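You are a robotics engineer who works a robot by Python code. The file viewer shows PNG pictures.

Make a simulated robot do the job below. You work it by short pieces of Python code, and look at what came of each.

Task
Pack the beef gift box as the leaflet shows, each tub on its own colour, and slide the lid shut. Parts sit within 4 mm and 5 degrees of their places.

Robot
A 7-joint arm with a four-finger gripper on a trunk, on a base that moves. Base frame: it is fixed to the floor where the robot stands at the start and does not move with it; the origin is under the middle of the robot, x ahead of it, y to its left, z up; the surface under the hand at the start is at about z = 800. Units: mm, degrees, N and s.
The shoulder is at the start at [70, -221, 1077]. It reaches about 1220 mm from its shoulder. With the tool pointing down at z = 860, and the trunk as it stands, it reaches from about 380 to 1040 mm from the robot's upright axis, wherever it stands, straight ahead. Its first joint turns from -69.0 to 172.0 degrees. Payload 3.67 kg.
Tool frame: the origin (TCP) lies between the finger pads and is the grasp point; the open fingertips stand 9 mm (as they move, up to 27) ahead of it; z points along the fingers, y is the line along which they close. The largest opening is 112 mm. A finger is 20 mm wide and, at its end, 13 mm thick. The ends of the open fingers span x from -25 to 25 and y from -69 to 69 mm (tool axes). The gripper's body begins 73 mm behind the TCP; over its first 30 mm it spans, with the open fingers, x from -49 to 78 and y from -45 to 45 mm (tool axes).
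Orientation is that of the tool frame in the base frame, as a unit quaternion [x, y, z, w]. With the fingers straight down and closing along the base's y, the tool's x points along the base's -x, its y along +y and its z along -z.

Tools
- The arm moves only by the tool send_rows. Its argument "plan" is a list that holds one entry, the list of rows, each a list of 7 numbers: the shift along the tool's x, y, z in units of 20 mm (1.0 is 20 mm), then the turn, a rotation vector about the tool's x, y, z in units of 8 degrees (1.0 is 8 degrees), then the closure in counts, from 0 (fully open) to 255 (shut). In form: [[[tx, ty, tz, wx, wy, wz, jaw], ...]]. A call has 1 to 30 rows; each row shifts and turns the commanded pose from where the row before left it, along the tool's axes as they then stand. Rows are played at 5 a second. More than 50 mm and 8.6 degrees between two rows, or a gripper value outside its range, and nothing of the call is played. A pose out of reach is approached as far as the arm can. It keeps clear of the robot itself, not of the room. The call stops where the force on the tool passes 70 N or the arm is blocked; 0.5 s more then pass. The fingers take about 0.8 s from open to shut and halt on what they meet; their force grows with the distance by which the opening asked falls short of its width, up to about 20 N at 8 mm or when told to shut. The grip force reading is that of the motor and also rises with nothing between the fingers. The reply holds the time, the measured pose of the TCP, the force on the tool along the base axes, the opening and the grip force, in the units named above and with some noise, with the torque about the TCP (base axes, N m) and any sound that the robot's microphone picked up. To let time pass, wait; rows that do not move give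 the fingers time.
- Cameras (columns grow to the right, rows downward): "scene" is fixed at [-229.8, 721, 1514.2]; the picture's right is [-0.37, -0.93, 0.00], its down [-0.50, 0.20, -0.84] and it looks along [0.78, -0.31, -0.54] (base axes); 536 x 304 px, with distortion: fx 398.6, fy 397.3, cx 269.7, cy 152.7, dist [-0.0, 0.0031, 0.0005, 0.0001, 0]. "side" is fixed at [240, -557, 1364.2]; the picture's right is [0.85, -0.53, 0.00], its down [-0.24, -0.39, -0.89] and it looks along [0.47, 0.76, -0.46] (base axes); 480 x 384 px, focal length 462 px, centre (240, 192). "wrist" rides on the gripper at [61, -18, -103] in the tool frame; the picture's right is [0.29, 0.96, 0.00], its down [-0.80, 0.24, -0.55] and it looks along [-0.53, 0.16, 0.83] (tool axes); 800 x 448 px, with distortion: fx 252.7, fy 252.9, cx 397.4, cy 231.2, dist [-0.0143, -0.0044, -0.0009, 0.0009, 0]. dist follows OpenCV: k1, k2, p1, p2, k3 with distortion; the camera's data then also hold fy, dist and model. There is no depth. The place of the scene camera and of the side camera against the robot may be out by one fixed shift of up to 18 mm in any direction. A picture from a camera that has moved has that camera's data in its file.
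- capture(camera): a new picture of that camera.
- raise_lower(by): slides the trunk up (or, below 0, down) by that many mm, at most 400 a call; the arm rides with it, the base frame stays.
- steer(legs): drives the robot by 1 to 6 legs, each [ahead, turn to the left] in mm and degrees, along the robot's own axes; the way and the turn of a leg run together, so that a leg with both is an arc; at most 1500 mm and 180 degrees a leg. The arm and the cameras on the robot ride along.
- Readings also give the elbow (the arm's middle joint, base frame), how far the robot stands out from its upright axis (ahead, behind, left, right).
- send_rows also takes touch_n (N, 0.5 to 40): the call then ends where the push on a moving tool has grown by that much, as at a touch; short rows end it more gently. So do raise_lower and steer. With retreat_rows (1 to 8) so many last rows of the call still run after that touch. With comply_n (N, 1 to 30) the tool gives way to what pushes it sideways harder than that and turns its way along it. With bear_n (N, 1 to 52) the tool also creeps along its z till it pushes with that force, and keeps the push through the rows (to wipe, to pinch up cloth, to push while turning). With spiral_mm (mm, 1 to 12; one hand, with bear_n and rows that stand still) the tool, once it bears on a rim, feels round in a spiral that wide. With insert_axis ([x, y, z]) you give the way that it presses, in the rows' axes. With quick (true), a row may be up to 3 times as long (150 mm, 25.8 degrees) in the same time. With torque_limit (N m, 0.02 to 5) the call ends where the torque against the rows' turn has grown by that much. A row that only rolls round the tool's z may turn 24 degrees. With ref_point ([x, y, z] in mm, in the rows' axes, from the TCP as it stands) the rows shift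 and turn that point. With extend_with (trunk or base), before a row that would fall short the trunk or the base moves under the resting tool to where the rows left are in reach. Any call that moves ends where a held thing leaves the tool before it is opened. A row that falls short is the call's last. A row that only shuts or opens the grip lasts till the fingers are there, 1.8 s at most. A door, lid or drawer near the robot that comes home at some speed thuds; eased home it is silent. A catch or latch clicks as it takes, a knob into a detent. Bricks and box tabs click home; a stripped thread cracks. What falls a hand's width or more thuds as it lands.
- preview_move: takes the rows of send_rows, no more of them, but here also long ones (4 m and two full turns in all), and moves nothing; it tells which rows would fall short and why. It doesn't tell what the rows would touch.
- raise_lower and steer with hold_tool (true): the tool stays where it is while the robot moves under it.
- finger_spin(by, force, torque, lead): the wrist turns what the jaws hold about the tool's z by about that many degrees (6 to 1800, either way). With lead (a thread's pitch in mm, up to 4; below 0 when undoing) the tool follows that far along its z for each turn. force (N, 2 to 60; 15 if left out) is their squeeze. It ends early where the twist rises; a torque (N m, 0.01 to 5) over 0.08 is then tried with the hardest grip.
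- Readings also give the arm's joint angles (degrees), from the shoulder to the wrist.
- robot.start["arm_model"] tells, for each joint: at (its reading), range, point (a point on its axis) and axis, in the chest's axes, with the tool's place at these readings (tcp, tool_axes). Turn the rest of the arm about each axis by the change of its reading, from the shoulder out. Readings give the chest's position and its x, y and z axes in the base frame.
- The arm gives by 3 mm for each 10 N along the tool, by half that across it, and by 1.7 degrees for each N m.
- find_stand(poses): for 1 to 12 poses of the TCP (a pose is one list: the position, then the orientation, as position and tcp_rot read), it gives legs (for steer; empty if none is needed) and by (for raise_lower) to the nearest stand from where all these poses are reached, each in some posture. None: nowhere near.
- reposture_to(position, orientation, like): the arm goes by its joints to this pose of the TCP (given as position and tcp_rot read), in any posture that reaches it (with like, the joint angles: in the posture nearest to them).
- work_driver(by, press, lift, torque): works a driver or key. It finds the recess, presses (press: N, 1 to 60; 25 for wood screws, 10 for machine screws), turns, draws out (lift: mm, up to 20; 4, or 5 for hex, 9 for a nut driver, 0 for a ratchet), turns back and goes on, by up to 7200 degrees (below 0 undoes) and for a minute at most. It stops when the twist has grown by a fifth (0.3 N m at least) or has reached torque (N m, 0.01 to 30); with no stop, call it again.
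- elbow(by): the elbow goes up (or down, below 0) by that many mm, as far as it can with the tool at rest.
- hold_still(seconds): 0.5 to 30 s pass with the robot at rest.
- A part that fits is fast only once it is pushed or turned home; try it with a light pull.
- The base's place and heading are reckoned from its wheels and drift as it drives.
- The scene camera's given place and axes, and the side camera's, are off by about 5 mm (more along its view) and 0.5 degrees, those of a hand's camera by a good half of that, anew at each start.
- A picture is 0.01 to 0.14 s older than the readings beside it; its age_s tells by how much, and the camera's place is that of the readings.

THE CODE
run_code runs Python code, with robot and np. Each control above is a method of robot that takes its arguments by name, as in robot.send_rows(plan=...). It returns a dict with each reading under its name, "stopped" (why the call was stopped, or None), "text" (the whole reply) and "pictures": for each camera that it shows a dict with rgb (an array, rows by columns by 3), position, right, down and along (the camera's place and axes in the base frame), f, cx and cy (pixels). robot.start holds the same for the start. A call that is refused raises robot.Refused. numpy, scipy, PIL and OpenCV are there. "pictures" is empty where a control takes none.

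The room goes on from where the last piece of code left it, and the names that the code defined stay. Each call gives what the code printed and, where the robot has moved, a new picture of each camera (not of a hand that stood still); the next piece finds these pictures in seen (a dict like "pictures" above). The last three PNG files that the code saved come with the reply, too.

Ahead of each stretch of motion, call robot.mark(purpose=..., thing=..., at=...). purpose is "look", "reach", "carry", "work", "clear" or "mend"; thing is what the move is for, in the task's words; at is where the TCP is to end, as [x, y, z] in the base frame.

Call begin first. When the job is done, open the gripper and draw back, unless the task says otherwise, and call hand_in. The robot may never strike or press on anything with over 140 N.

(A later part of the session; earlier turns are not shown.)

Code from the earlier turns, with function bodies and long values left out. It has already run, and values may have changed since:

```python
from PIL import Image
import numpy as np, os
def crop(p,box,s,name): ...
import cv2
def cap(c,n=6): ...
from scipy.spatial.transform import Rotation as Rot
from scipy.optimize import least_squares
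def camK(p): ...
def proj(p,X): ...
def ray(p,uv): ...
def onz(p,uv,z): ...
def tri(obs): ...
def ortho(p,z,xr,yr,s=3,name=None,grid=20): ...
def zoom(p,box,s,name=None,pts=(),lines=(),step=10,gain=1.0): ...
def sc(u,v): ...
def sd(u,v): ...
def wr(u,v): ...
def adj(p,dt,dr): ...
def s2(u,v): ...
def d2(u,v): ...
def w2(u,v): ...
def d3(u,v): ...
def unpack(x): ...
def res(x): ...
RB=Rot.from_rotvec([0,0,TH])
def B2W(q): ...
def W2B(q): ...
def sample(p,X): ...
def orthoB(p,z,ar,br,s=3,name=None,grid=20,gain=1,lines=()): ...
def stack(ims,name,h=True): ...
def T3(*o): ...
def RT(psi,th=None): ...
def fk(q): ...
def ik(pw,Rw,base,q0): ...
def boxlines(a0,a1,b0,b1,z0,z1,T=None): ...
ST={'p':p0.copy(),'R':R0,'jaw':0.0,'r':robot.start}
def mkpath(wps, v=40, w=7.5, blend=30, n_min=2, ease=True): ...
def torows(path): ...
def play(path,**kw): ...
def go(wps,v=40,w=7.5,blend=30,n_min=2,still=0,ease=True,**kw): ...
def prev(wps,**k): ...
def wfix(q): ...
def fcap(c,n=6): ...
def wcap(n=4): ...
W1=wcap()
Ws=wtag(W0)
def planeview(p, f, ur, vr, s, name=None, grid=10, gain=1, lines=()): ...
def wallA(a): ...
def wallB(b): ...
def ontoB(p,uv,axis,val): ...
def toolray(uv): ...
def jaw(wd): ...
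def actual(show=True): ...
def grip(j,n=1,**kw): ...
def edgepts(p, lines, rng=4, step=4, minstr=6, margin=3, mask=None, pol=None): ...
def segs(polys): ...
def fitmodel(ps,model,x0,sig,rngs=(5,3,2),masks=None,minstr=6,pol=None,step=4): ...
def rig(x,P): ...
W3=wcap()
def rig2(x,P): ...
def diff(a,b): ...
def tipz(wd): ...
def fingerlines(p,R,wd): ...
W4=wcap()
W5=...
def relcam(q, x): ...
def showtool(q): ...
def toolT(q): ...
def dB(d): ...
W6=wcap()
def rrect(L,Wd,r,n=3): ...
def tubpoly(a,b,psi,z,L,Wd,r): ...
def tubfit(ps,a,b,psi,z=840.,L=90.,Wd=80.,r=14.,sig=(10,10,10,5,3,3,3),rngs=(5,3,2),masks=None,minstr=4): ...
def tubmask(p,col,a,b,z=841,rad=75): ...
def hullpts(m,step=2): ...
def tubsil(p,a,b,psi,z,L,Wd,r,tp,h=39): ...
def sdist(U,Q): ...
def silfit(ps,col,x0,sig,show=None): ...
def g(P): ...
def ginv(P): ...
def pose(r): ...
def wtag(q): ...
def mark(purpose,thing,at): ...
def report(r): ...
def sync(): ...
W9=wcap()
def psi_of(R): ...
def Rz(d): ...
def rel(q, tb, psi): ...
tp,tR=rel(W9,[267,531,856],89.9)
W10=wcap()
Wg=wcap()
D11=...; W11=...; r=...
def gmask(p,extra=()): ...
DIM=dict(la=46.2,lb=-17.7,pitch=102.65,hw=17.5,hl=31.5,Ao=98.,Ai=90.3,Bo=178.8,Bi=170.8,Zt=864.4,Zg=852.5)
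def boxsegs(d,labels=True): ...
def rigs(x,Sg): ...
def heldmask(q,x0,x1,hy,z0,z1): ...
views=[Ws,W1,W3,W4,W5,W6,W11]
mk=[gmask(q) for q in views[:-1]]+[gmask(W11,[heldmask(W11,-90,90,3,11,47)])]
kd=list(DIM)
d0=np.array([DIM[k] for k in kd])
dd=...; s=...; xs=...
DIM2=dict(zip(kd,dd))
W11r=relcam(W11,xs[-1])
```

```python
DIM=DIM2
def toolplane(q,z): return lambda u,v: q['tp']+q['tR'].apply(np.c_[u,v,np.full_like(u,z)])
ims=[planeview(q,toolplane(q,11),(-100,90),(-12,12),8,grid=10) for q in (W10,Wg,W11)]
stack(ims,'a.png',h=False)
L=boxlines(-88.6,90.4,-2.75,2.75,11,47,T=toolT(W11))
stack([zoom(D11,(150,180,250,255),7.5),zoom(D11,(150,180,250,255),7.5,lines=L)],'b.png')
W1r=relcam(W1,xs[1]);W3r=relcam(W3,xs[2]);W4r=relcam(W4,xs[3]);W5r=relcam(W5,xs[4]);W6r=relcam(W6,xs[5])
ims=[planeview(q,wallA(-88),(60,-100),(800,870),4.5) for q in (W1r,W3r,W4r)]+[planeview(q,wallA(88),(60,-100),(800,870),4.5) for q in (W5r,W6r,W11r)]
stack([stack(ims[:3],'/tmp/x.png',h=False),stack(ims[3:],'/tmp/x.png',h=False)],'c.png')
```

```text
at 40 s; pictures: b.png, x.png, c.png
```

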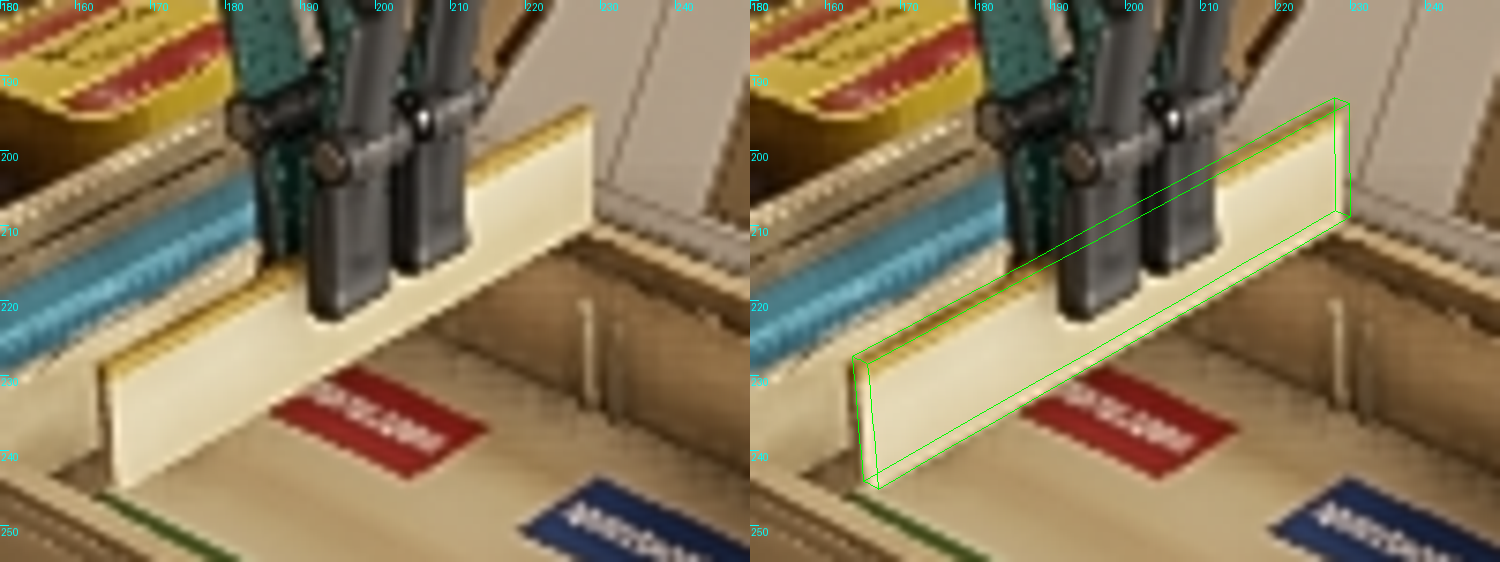

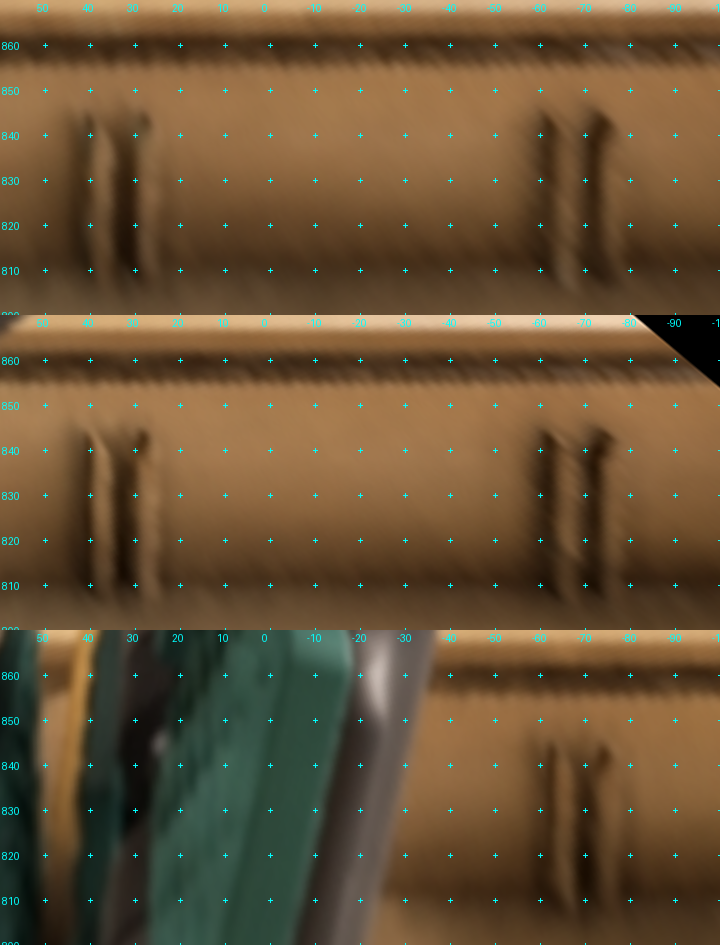

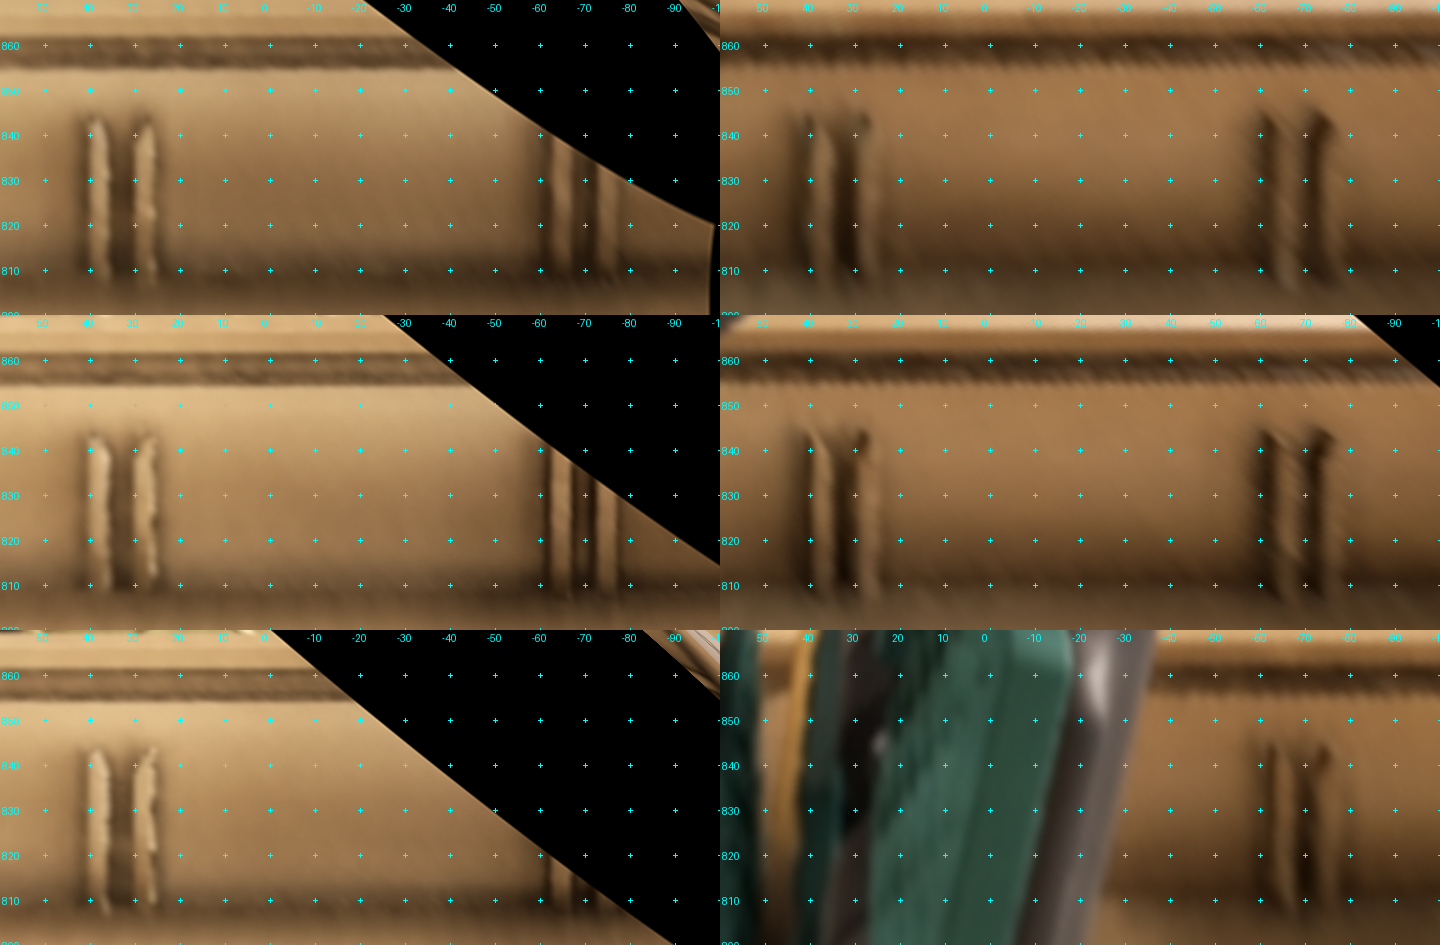

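```python
def stack(ims,name=None,h=True):
    Wd=sum(i.width for i in ims) if h else max(i.width for i in ims); H=max(i.height for i in ims) if h else sum(i.height for i in ims)
    o=Image.new('RGB',(Wd,H)); c=0
    for i in ims:
        o.paste(i,(c,0) if h else (0,c)); c+=i.width if h else i.height
    if name: o.save(name)
    return o
ims=[planeview(q,toolplane(q,11),(-100,90),(-12,12),8,grid=10) for q in (W10,Wg,W11)]
stack(ims,'a.png',h=False)
stack([zoom(q,(335,280,385,330),10) for q in (W10,Wg,W11)],'b.png')
zoom(W11,(370,0,490,60),12,'c.png',lines=[B2W([[-89.7,0,865.3],[-89.7,70,865.3]])] and [rig(xs[-1],[[-89.7,0,865.3],[-89.7,70,865.3]]),rig(xs[-1],[[-89.7,0,807],[-89.7,70,807]])])
```

```text
at 40 s; pictures: a.png, b.png, c.png
```

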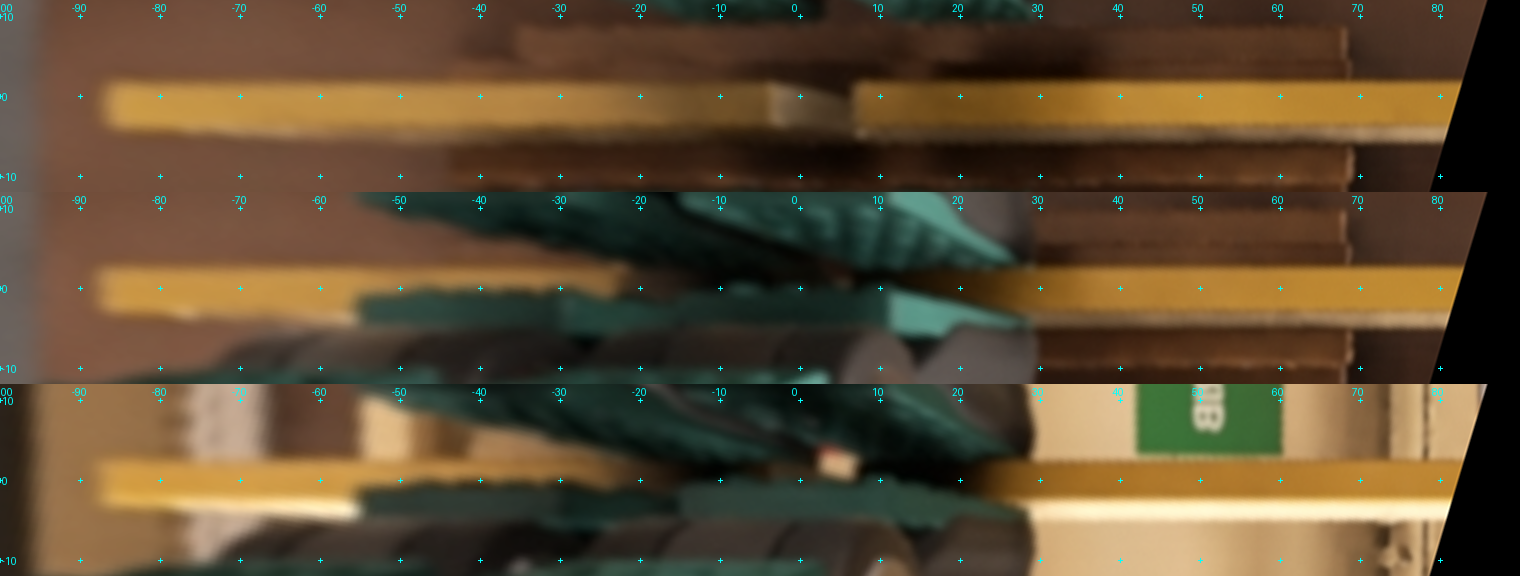

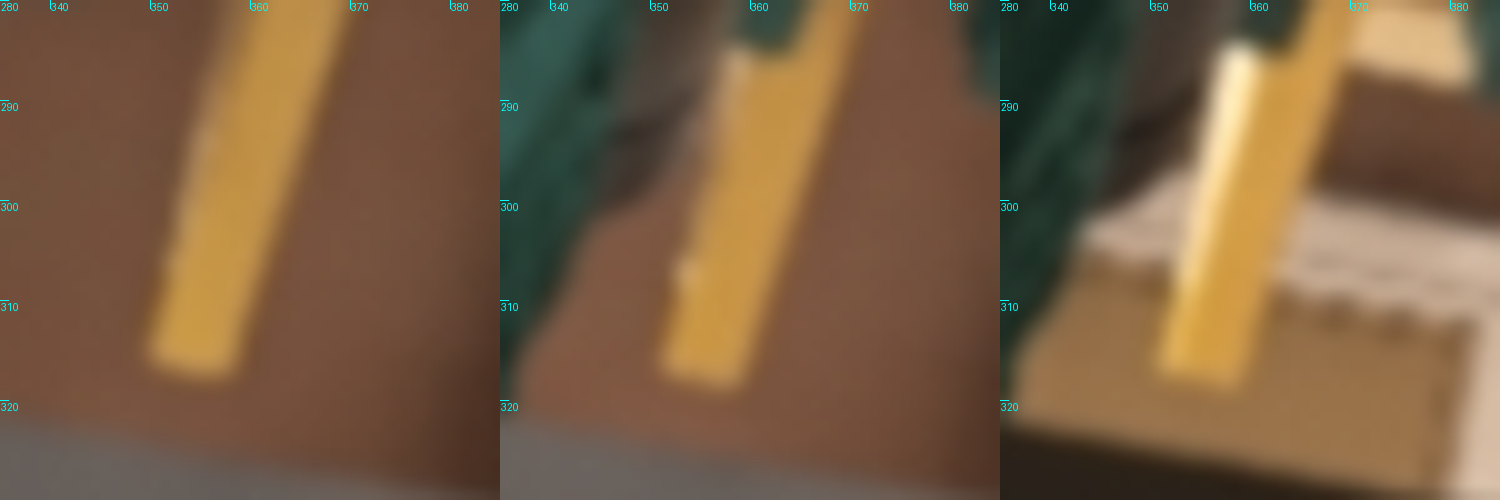

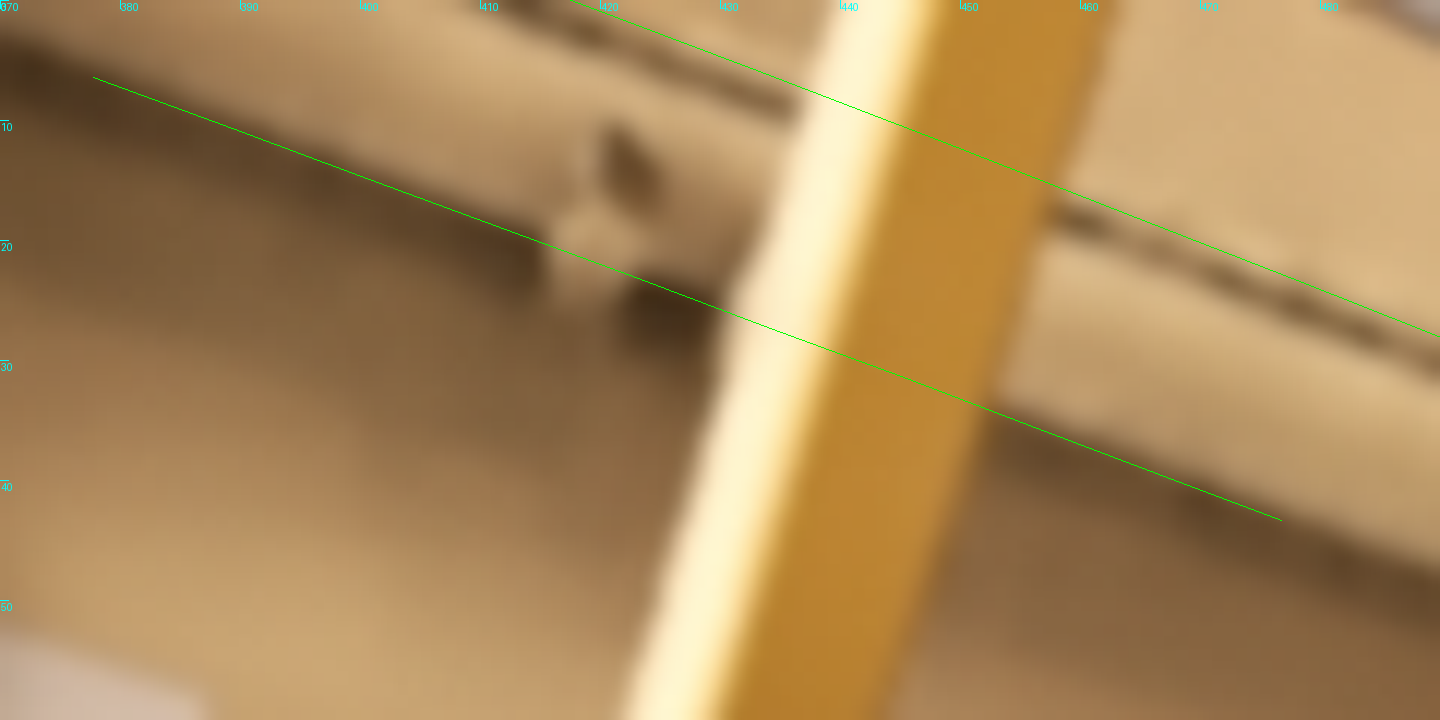

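```python
XB=xs[-1].copy()
def boxfit(q,extra=(),labels=True,x0=None,rngs=(6,3,2),show=None):
    global XB
    m=gmask(q,extra); x0=np.r_[XB[:2],0,0,0,XB[5]] if x0 is None else x0
    Sg=boxsegs(DIM,labels)
    x=fitmodel([q],lambda x:rigs(x,Sg),x0,[4,4,2,.3,.3,1],rngs=rngs,masks=[m],minstr=5); XB=x.copy()
    print('box',x); qr=relcam(q,x); showtool(qr)
    if show: zoom(qr,(0,0,800,350),2,show,step=0,lines=rigs(np.zeros(6),Sg))
    return qr
def lvl(q,tb,psi,lean=(0,0),k=1.0):
    # commanded pose for box-frame target tb, yaw psi; q is a picture set in the box's frame
    Rt=Rot.from_rotvec(RB.apply(np.radians([lean[1],-lean[0],0])))*RT(psi)
    e=(Rt*q['tR'].inv()).as_rotvec(); e[:2]*=k
    return ST['p']+Rz(XB[5]).apply(B2W(tb)-q['tp']),Rot.from_rotvec(e)*ST['R']
tp,tR=lvl(W11r,[-0.1,33.0,915.5],0)
mark('carry','cross divider',tp+[0,0,-61])
r=go([(tp,tR,255)],v=5,still=1); actual()
W12=wcap(); W12r=boxfit(W12,[heldmask(W12,-90,90,3,11,47)],show='a.png')
D12=fcap('side'); zoom(D12,(150,180,250,260),10,'b.png')
```

```text
t 41.2 B [ -3.49  32.61 915.3 ] err [-2.02  1.12  0.53] rot [-0.03  0.19 -0.46] F [-0.06  0.13 -0.7 ] T [ 0.05  0.   -0.04] w 5.5 ff 18.5 stop None meanF 
    joint angles: [168.2, 18.0, -20.5, 138.2, -27.7, -26.8, 38.4]
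ACT B [ -1.82  31.72 916.32] psi -0.15 z lean(a,b) deg [-0.01  0.1 ] vs cmd [-0.35  0.23  1.55] [-0.06  0.11 -0.5 ]
fit n 706 med 0.24 inl 0.92
box [-1.5   0.07 -0.25 -0.11  0.17  0.1 ]
tool in box frame [ -0.51  31.49 916.64] psi -0.26 lean [0.16 0.21]
at 41 s; pictures: scene, wrist, side, a.png, b.png
```

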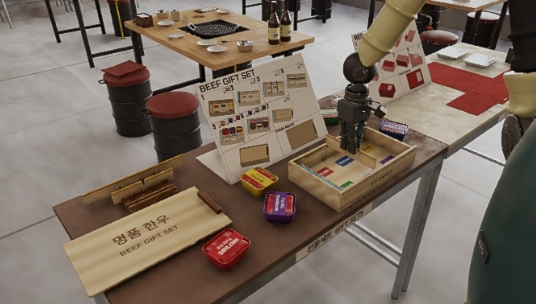

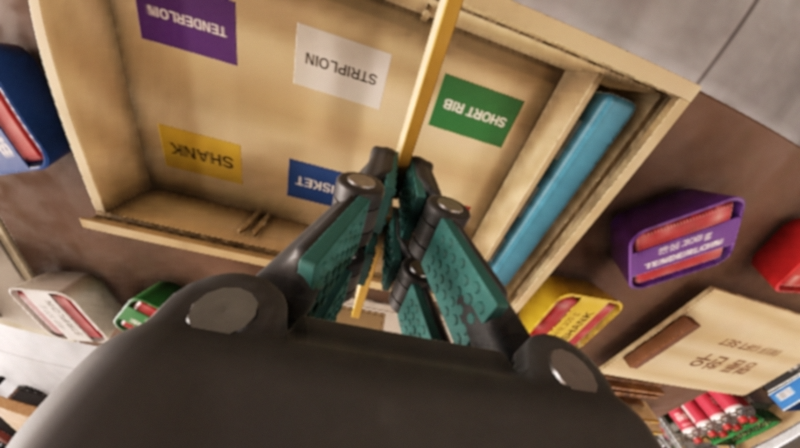

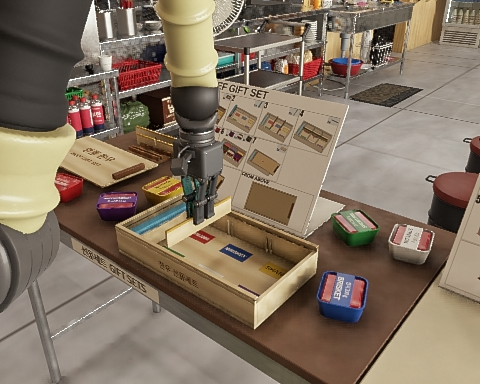

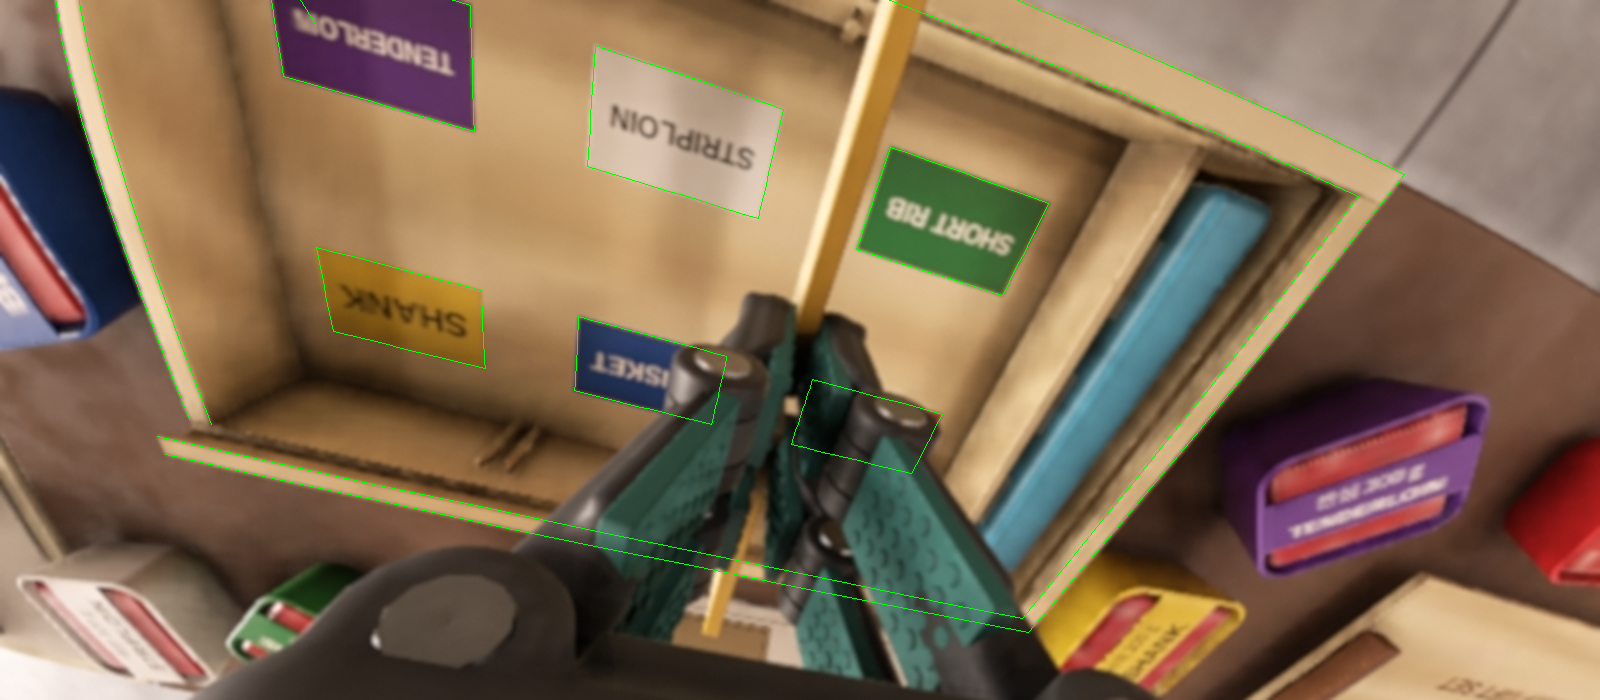

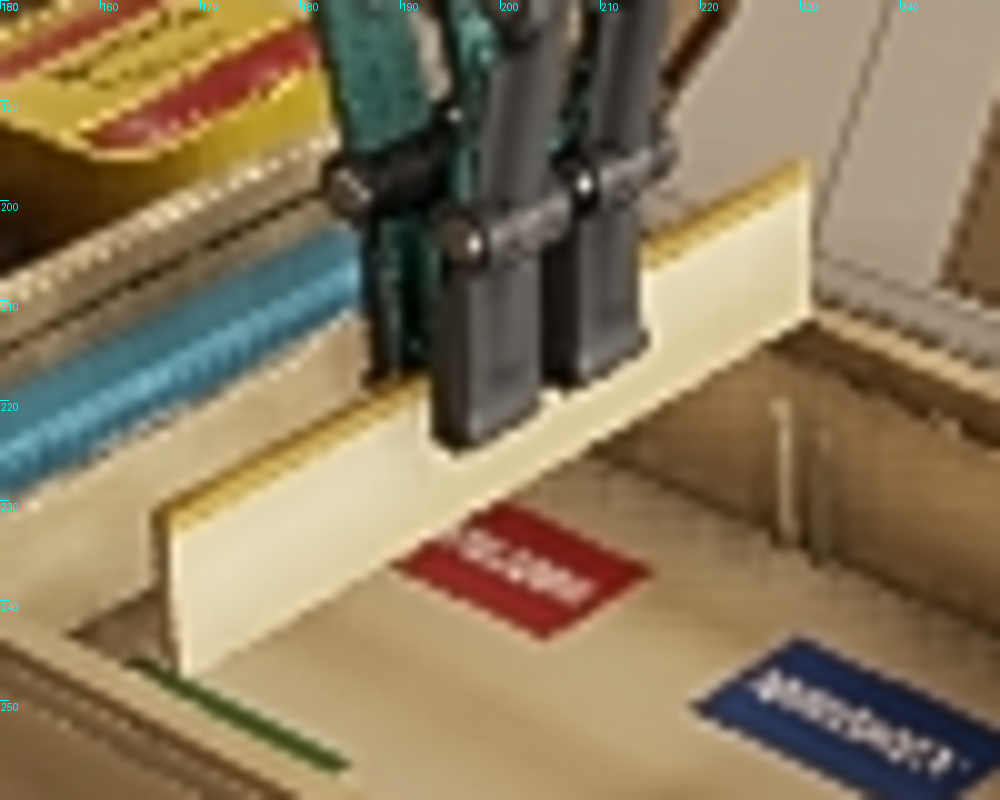

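```python
p1=dB([0.3,1.0,-3]); R1=Rz(0.2)*ST['R']
r=go([(p1,R1,255),(p1+[0,0,-19],R1,255)],v=2.2,blend=1,ease=False,touch_n=2.5); actual()
W13=wcap(); W13r=boxfit(W13,[heldmask(W13,-90,90,3,11,47)])
D13=fcap('side'); zoom(D13,(150,185,250,265),10,'b.png')
```

```text
t 42.6 B [ -3.58  33.5  910.1 ] err [-2.41  1.01 17.33] rot [-0.03  0.19 -0.08] F [-0.27  0.42  0.  ] T [0.02 0.03 0.02] w 5.5 ff 18.0 stop stopped in row 5: the force on the tool changed by as much as was asked; the commanded pose now lies on the row's line, as far along as the tool got meanF 
    joint angles: [167.5, 18.0, -20.4, 138.3, -27.9, -26.0, 38.2] | stopped in row 5: the force on the tool changed by as much as was asked; the commanded pose now lies on the row's line, as far along as the tool got
ACT B [ -2.53  33.95 910.45] psi 0.39 z lean(a,b) deg [0.01 0.13] vs cmd [1.06 0.45 0.35] [-0.   -0.1  -0.08]
fit n 746 med 0.23 inl 0.89
box [-2.22  1.37 -1.02 -0.11  0.13  0.15]
tool in box frame [ -0.41  32.43 911.53] psi 0.24 lean [0.14 0.23]
at 43 s; pictures: scene, wrist, side, b.png
```

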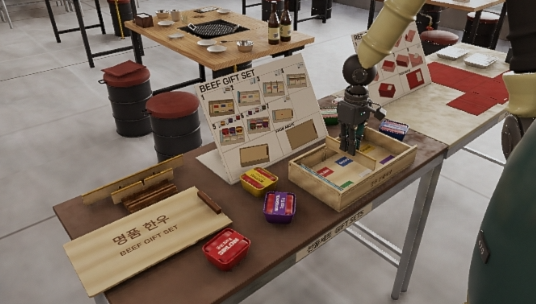

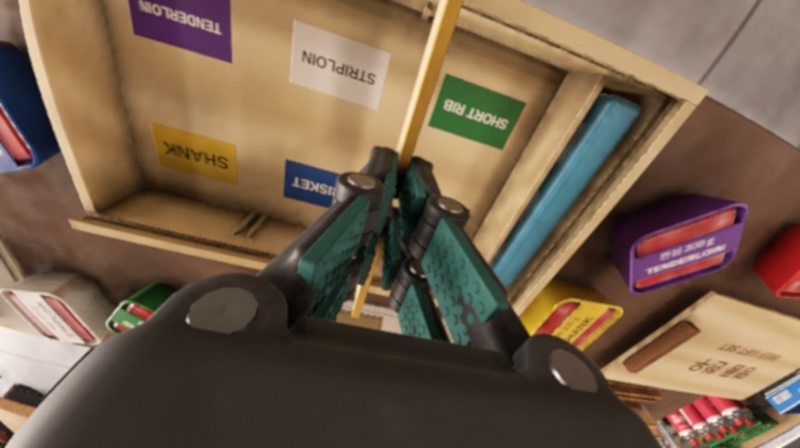

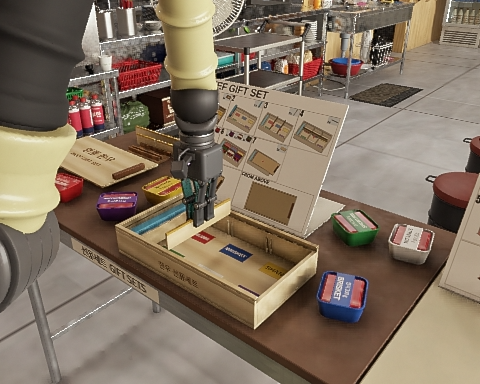

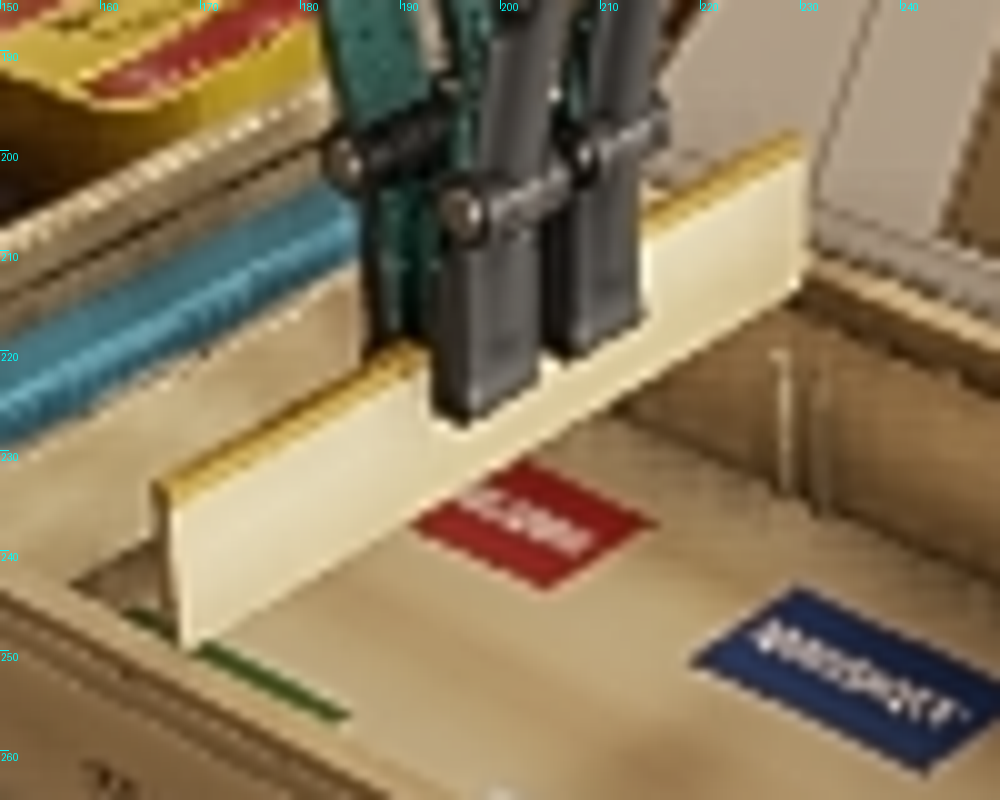

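```python
def farend(q,z=12,x0=-90):
    xs_=np.arange(x0-8,x0+10,.1); P=np.stack([q['tp']+q['tR'].apply(np.c_[xs_,np.full_like(xs_,y),np.full_like(xs_,z)]) for y in(-.8,0,.8,1.5)])
    v=sample(q,P).astype(float).mean(0); y=v[:,0]-v[:,2]; y=np.convolve(y,np.ones(9)/9,'same'); gq=np.gradient(y); gq[:10]=0;gq[-10:]=0
    w_=np.clip(gq-.5*gq.max(),0,None); return (xs_*w_).sum()/w_.sum()
print([round(farend(q),2) for q in(Wg,W11,W12,W13)])
stack([zoom(q,(335,290,385,330),10) for q in (W11,W12,W13)],'a.png')
stack([zoom(q,(405,0,480,40),10) for q in (W12,W13)],'b.png')
stack([zoom(q,(150,215,190,255),18) for q in (D12,D13)],'c.png')
print(ST['r']['text'])
```

```text
[np.float64(-89.69), np.float64(-90.62), np.float64(-90.74), np.float64(-90.31)]
time_s: 42.6
position: [582.5, 168.3, 910.1]
tcp_rot: [-0.183, 0.983, 0.001, -0.001]
force: [-0.4, 0.3, 0.0]
wrist_torque: [0.01, 0.04, 0.02]
width: 5.5
finger_force: 18.0
joint angles: [167.5, 18.0, -20.4, 138.3, -27.9, -26.0, 38.2]
elbow: [448.3, -31.7, 1548.0]
joints allow a turn about the tool's z of: [190.0, -220.0]
trunk travel left (down, up): [-525.0, 315.0]
robot x, y, heading: [3.9, -0.2, 58.0]
stands out: [506.0, 280.0, 300.0, 480.0]
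chest position: [0.5, -0.5, 1076.3]
chest axes: [[0.5279, 0.8493, -0.0001], [-0.8493, 0.5279, 0.0004], [0.0004, -0.0001, 1.0]]
stopped in row 5: the force on the tool changed by as much as was asked; the commanded pose now lies on the row's line, as far along as the tool got
at 43 s; pictures: a.png, b.png, c.png
```

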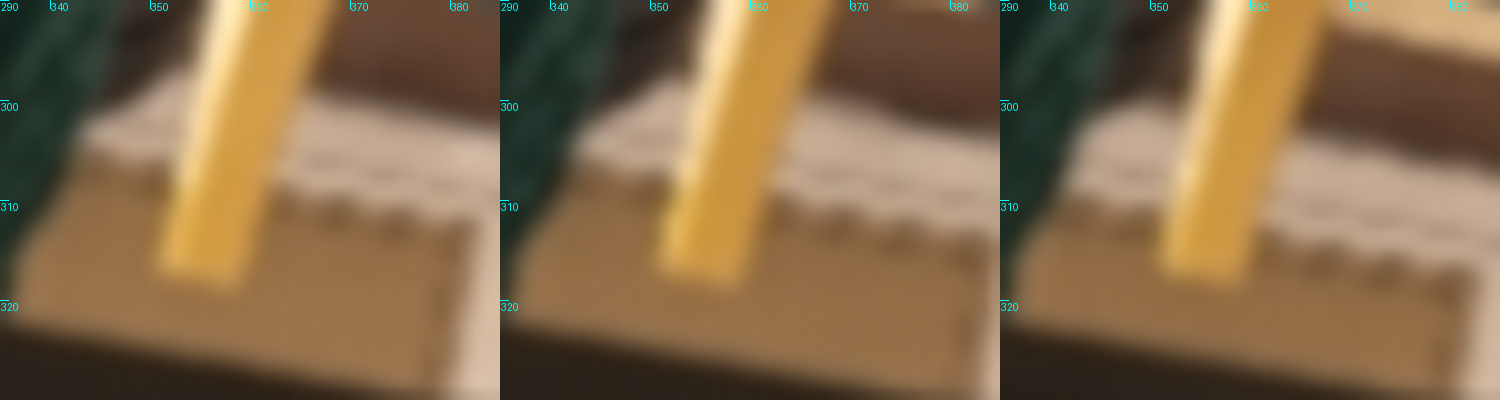

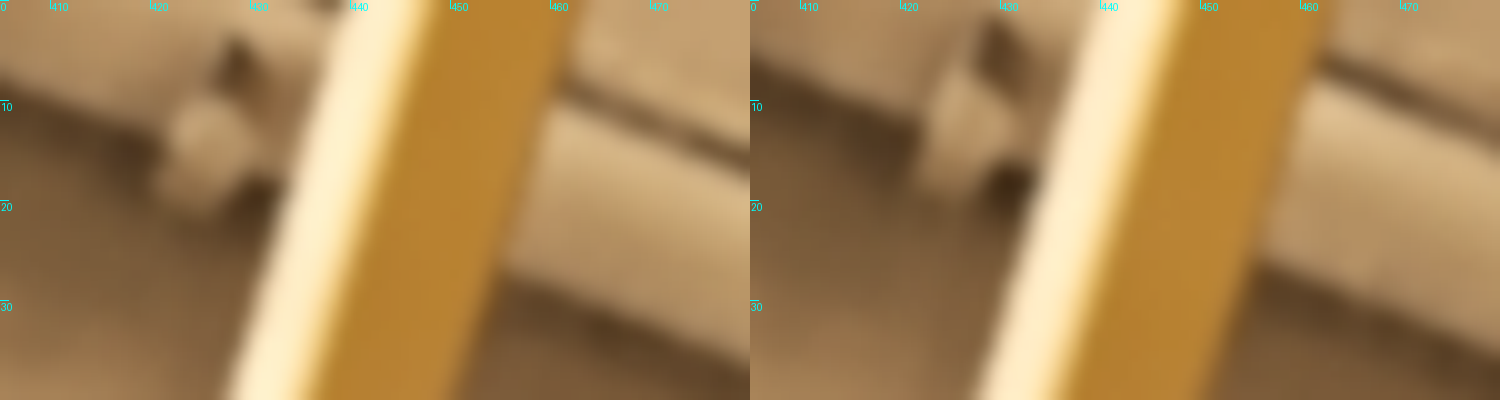

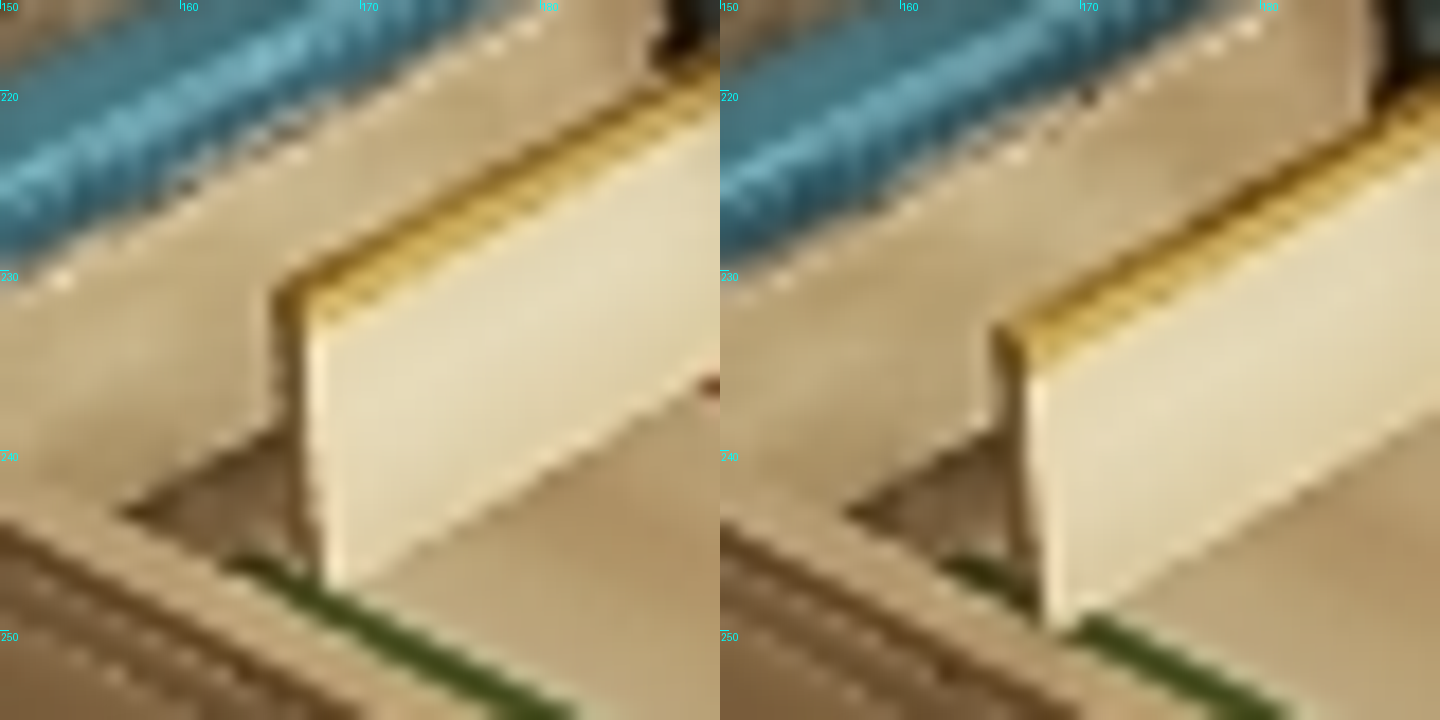

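```python
p1=dB([1.0,0.3,0.3]); R1=ST['R']
r=go([(p1,R1,255),(p1+[0,0,-18],R1,255)],v=2.0,blend=0,ease=False,touch_n=2.5); actual()
W14=wcap(); W14r=boxfit(W14,[heldmask(W14,-90,90,3,11,47)]); print(farend(W14))
D14=fcap('side'); zoom(D14,(150,185,250,265),10,'b.png')
```

```text
t 45.0 B [ -0.47  32.97 893.2 ] err [ 2.11 -0.83  0.8 ] rot [-0.11  0.02  0.  ] F [ 0.08 -0.35 -0.9 ] T [-0.01  0.   -0.01] w 5.5 ff 19.0 stop None meanF 
    joint angles: [165.0, 18.2, -20.5, 138.2, -28.3, -23.6, 38.2]
ACT B [ -0.09  32.85 894.37] psi 0.40 z lean(a,b) deg [-0.04  0.04] vs cmd [ 2.5  -0.95  1.97] [-0.09 -0.06 -0.07]
fit n 725 med 0.21 inl 0.88
box [-1.54  0.35 -0.13 -0.12  0.08  0.17]
tool in box frame [  1.46  32.36 894.58] psi 0.23 lean [0.05 0.16]
-87.85648896068987
at 45 s; pictures: scene, wrist, side, b.png
```

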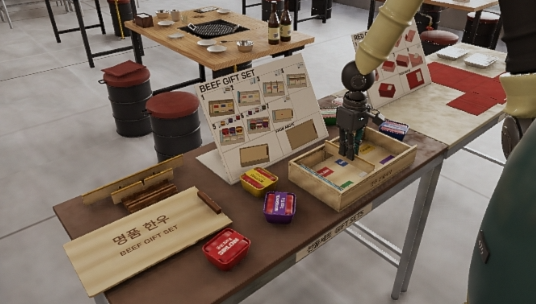

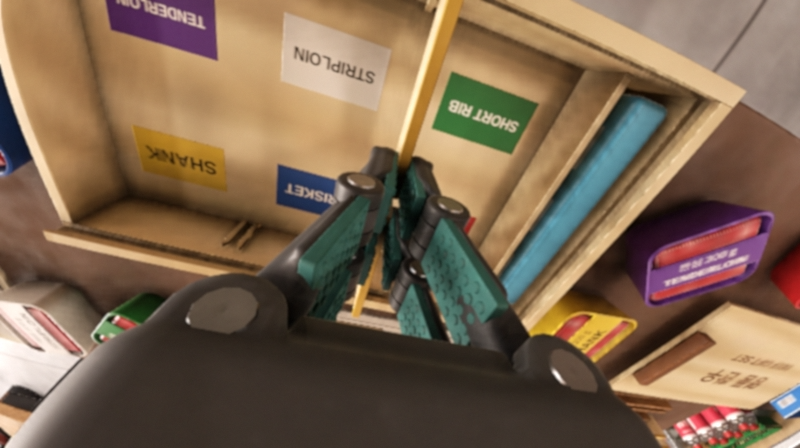

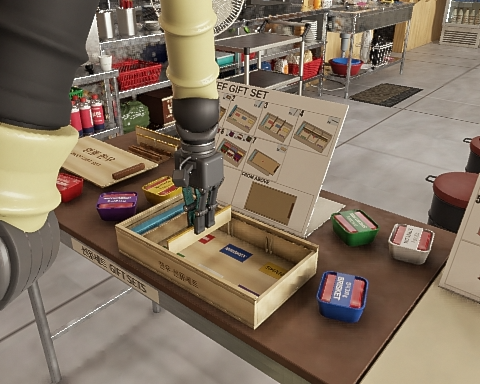

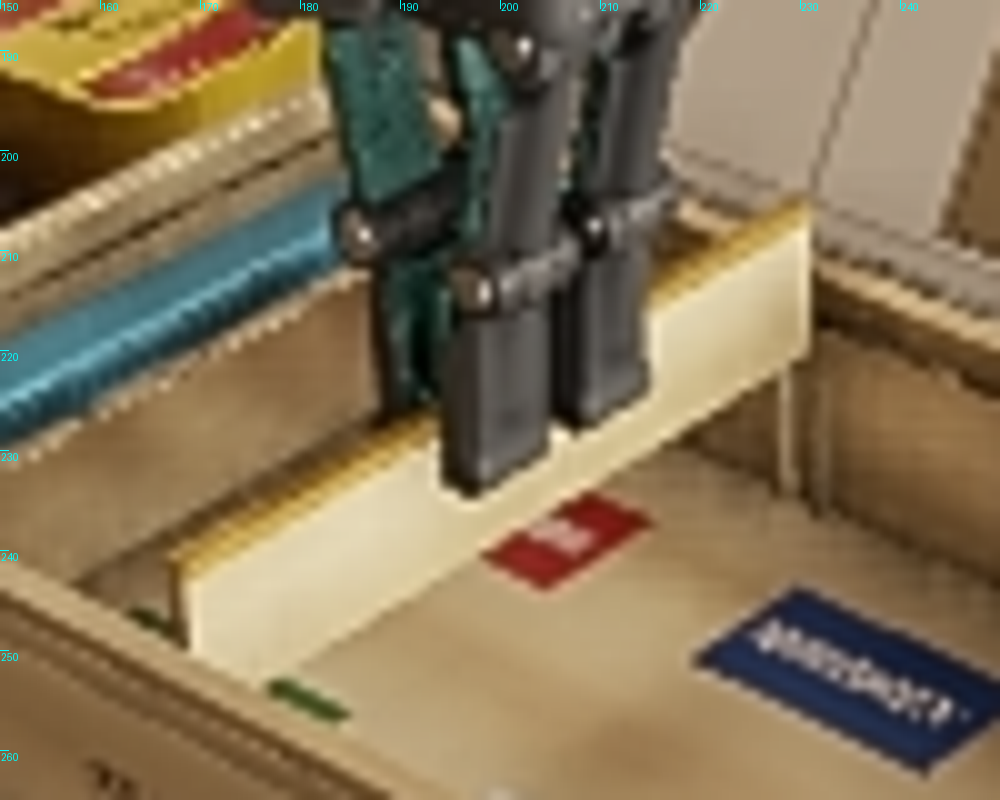

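```python
p1=dB([-0.3,0.4,-3]); R1=Rz(-0.1)*ST['R']
r=go([(p1,R1,255),(p1+[0,0,-40],R1,255)],v=2.6,blend=0,ease=False,touch_n=4); actual()
W15=wcap(); W15r=boxfit(W15,[heldmask(W15,-90,90,3,11,47)]); print(farend(W15))
D15=fcap('side'); zoom(D15,(150,190,250,270),10,'b.png')
```

```text
t 49.0 B [ -1.87  34.35 853.3 ] err [1.01 0.15 3.9 ] rot [0.  0.  0.1] F [-0.46  0.49  0.7 ] T [-0.01 -0.02  0.  ] w 5.5 ff 18.7 stop stopped in row 17: the force on the tool changed by as much as was asked; the commanded pose now lies on the row's line, as far along as the tool got meanF 
    joint angles: [159.0, 18.1, -20.5, 138.4, -28.7, -17.4, 38.7] | stopped in row 17: the force on the tool changed by as much as was asked; the commanded pose now lies on the row's line, as far along as the tool got
ACT B [  0.47  33.89 853.02] psi 0.48 z lean(a,b) deg [-0.01  0.08] vs cmd [ 2.34 -0.47 -0.28] [-0.05 -0.08  0.01]
fit n 647 med 0.17 inl 0.79
box [-1.28  0.49 -1.44 -0.02 -0.07  0.43]
tool in box frame [  2.02  33.37 854.47] psi 0.05 lean [-0.08  0.11]
-96.4453154875718
at 49 s; pictures: scene, wrist, side, b.png
```

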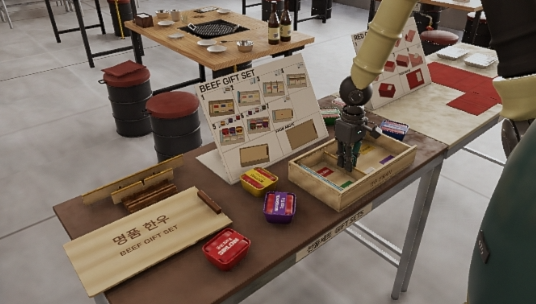

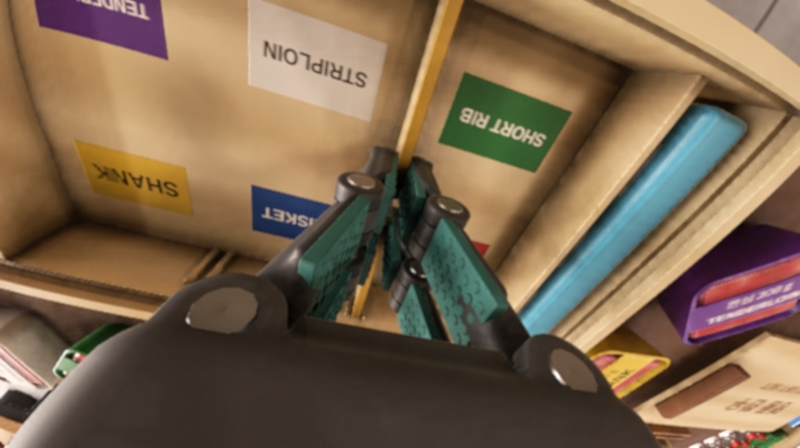

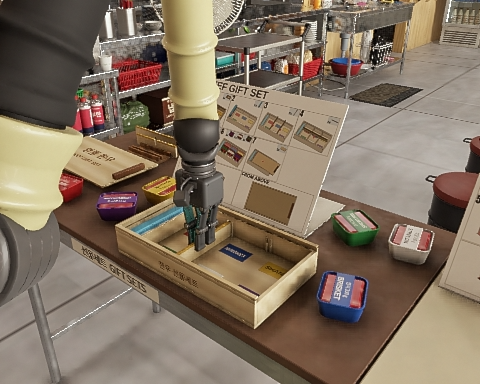

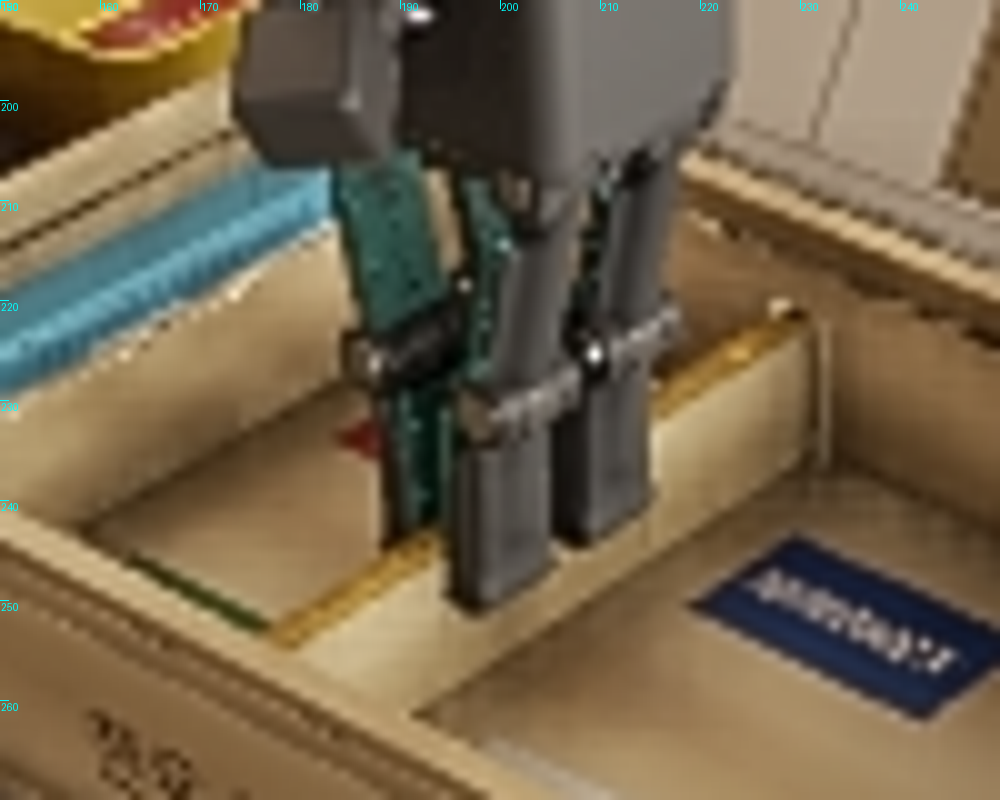

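```python
mark('clear','cross divider',dB([0,0,70]))
r=grip(jaw(24))
sync()
tgt=B2W([311.5,528,915])
path=mkpath([(dB([0,0,85]),ST['R'],jaw(24)),(B2W([130,420,955]),RT(65),jaw(24)),(B2W([290,525,935]),RT(88),jaw(24)),(tgt,RT(89.9),jaw(24))],v=42,w=7.5,blend=25)
print(len(path))
mark('reach','cross divider',tgt)
r=play(path); actual()
W16=wcap(); S16=fcap('scene'); D16=fcap('side')
orthoB(W16,845,(280,380),(420,660),6,'a.png',grid=10)
orthoB(W11r,846,(-100,100),(110,200),5,'b.png',grid=10)
zoom(D16,(110,180,330,330),6,'c.png')
```

```text
t 49.6 B [ -1.44  34.08 853.  ] err [ 0.43 -0.27 -0.3 ] rot [0. 0. 0.] F [ 1.01 -0.16 -0.8 ] T [-0.02  0.01  0.01] w 24.1 ff 0.0 stop None meanF [-0.11 -0.18  0.07]
    joint angles: [159.0, 18.2, -20.6, 138.3, -28.7, -17.4, 38.7]
19
t 53.9 B [309.36 529.57 913.8 ] err [-2.14  1.57 -1.2 ] rot [0. 0. 0.] F [-0.15  0.16 -1.2 ] T [-0.03  0.    0.01] w 24.1 ff 0.0 stop None meanF 
    joint angles: [114.9, 11.4, 29.4, 51.4, -33.3, -70.9, -36.8]
ACT B [310.91 530.11 915.04] psi 89.75 z lean(a,b) deg [ 0.02 -0.05] vs cmd [-0.59  2.11  0.04] [-0.05 -0.02 -0.15]
at 54 s; pictures: scene, wrist, side, a.png, b.png, c.png
```

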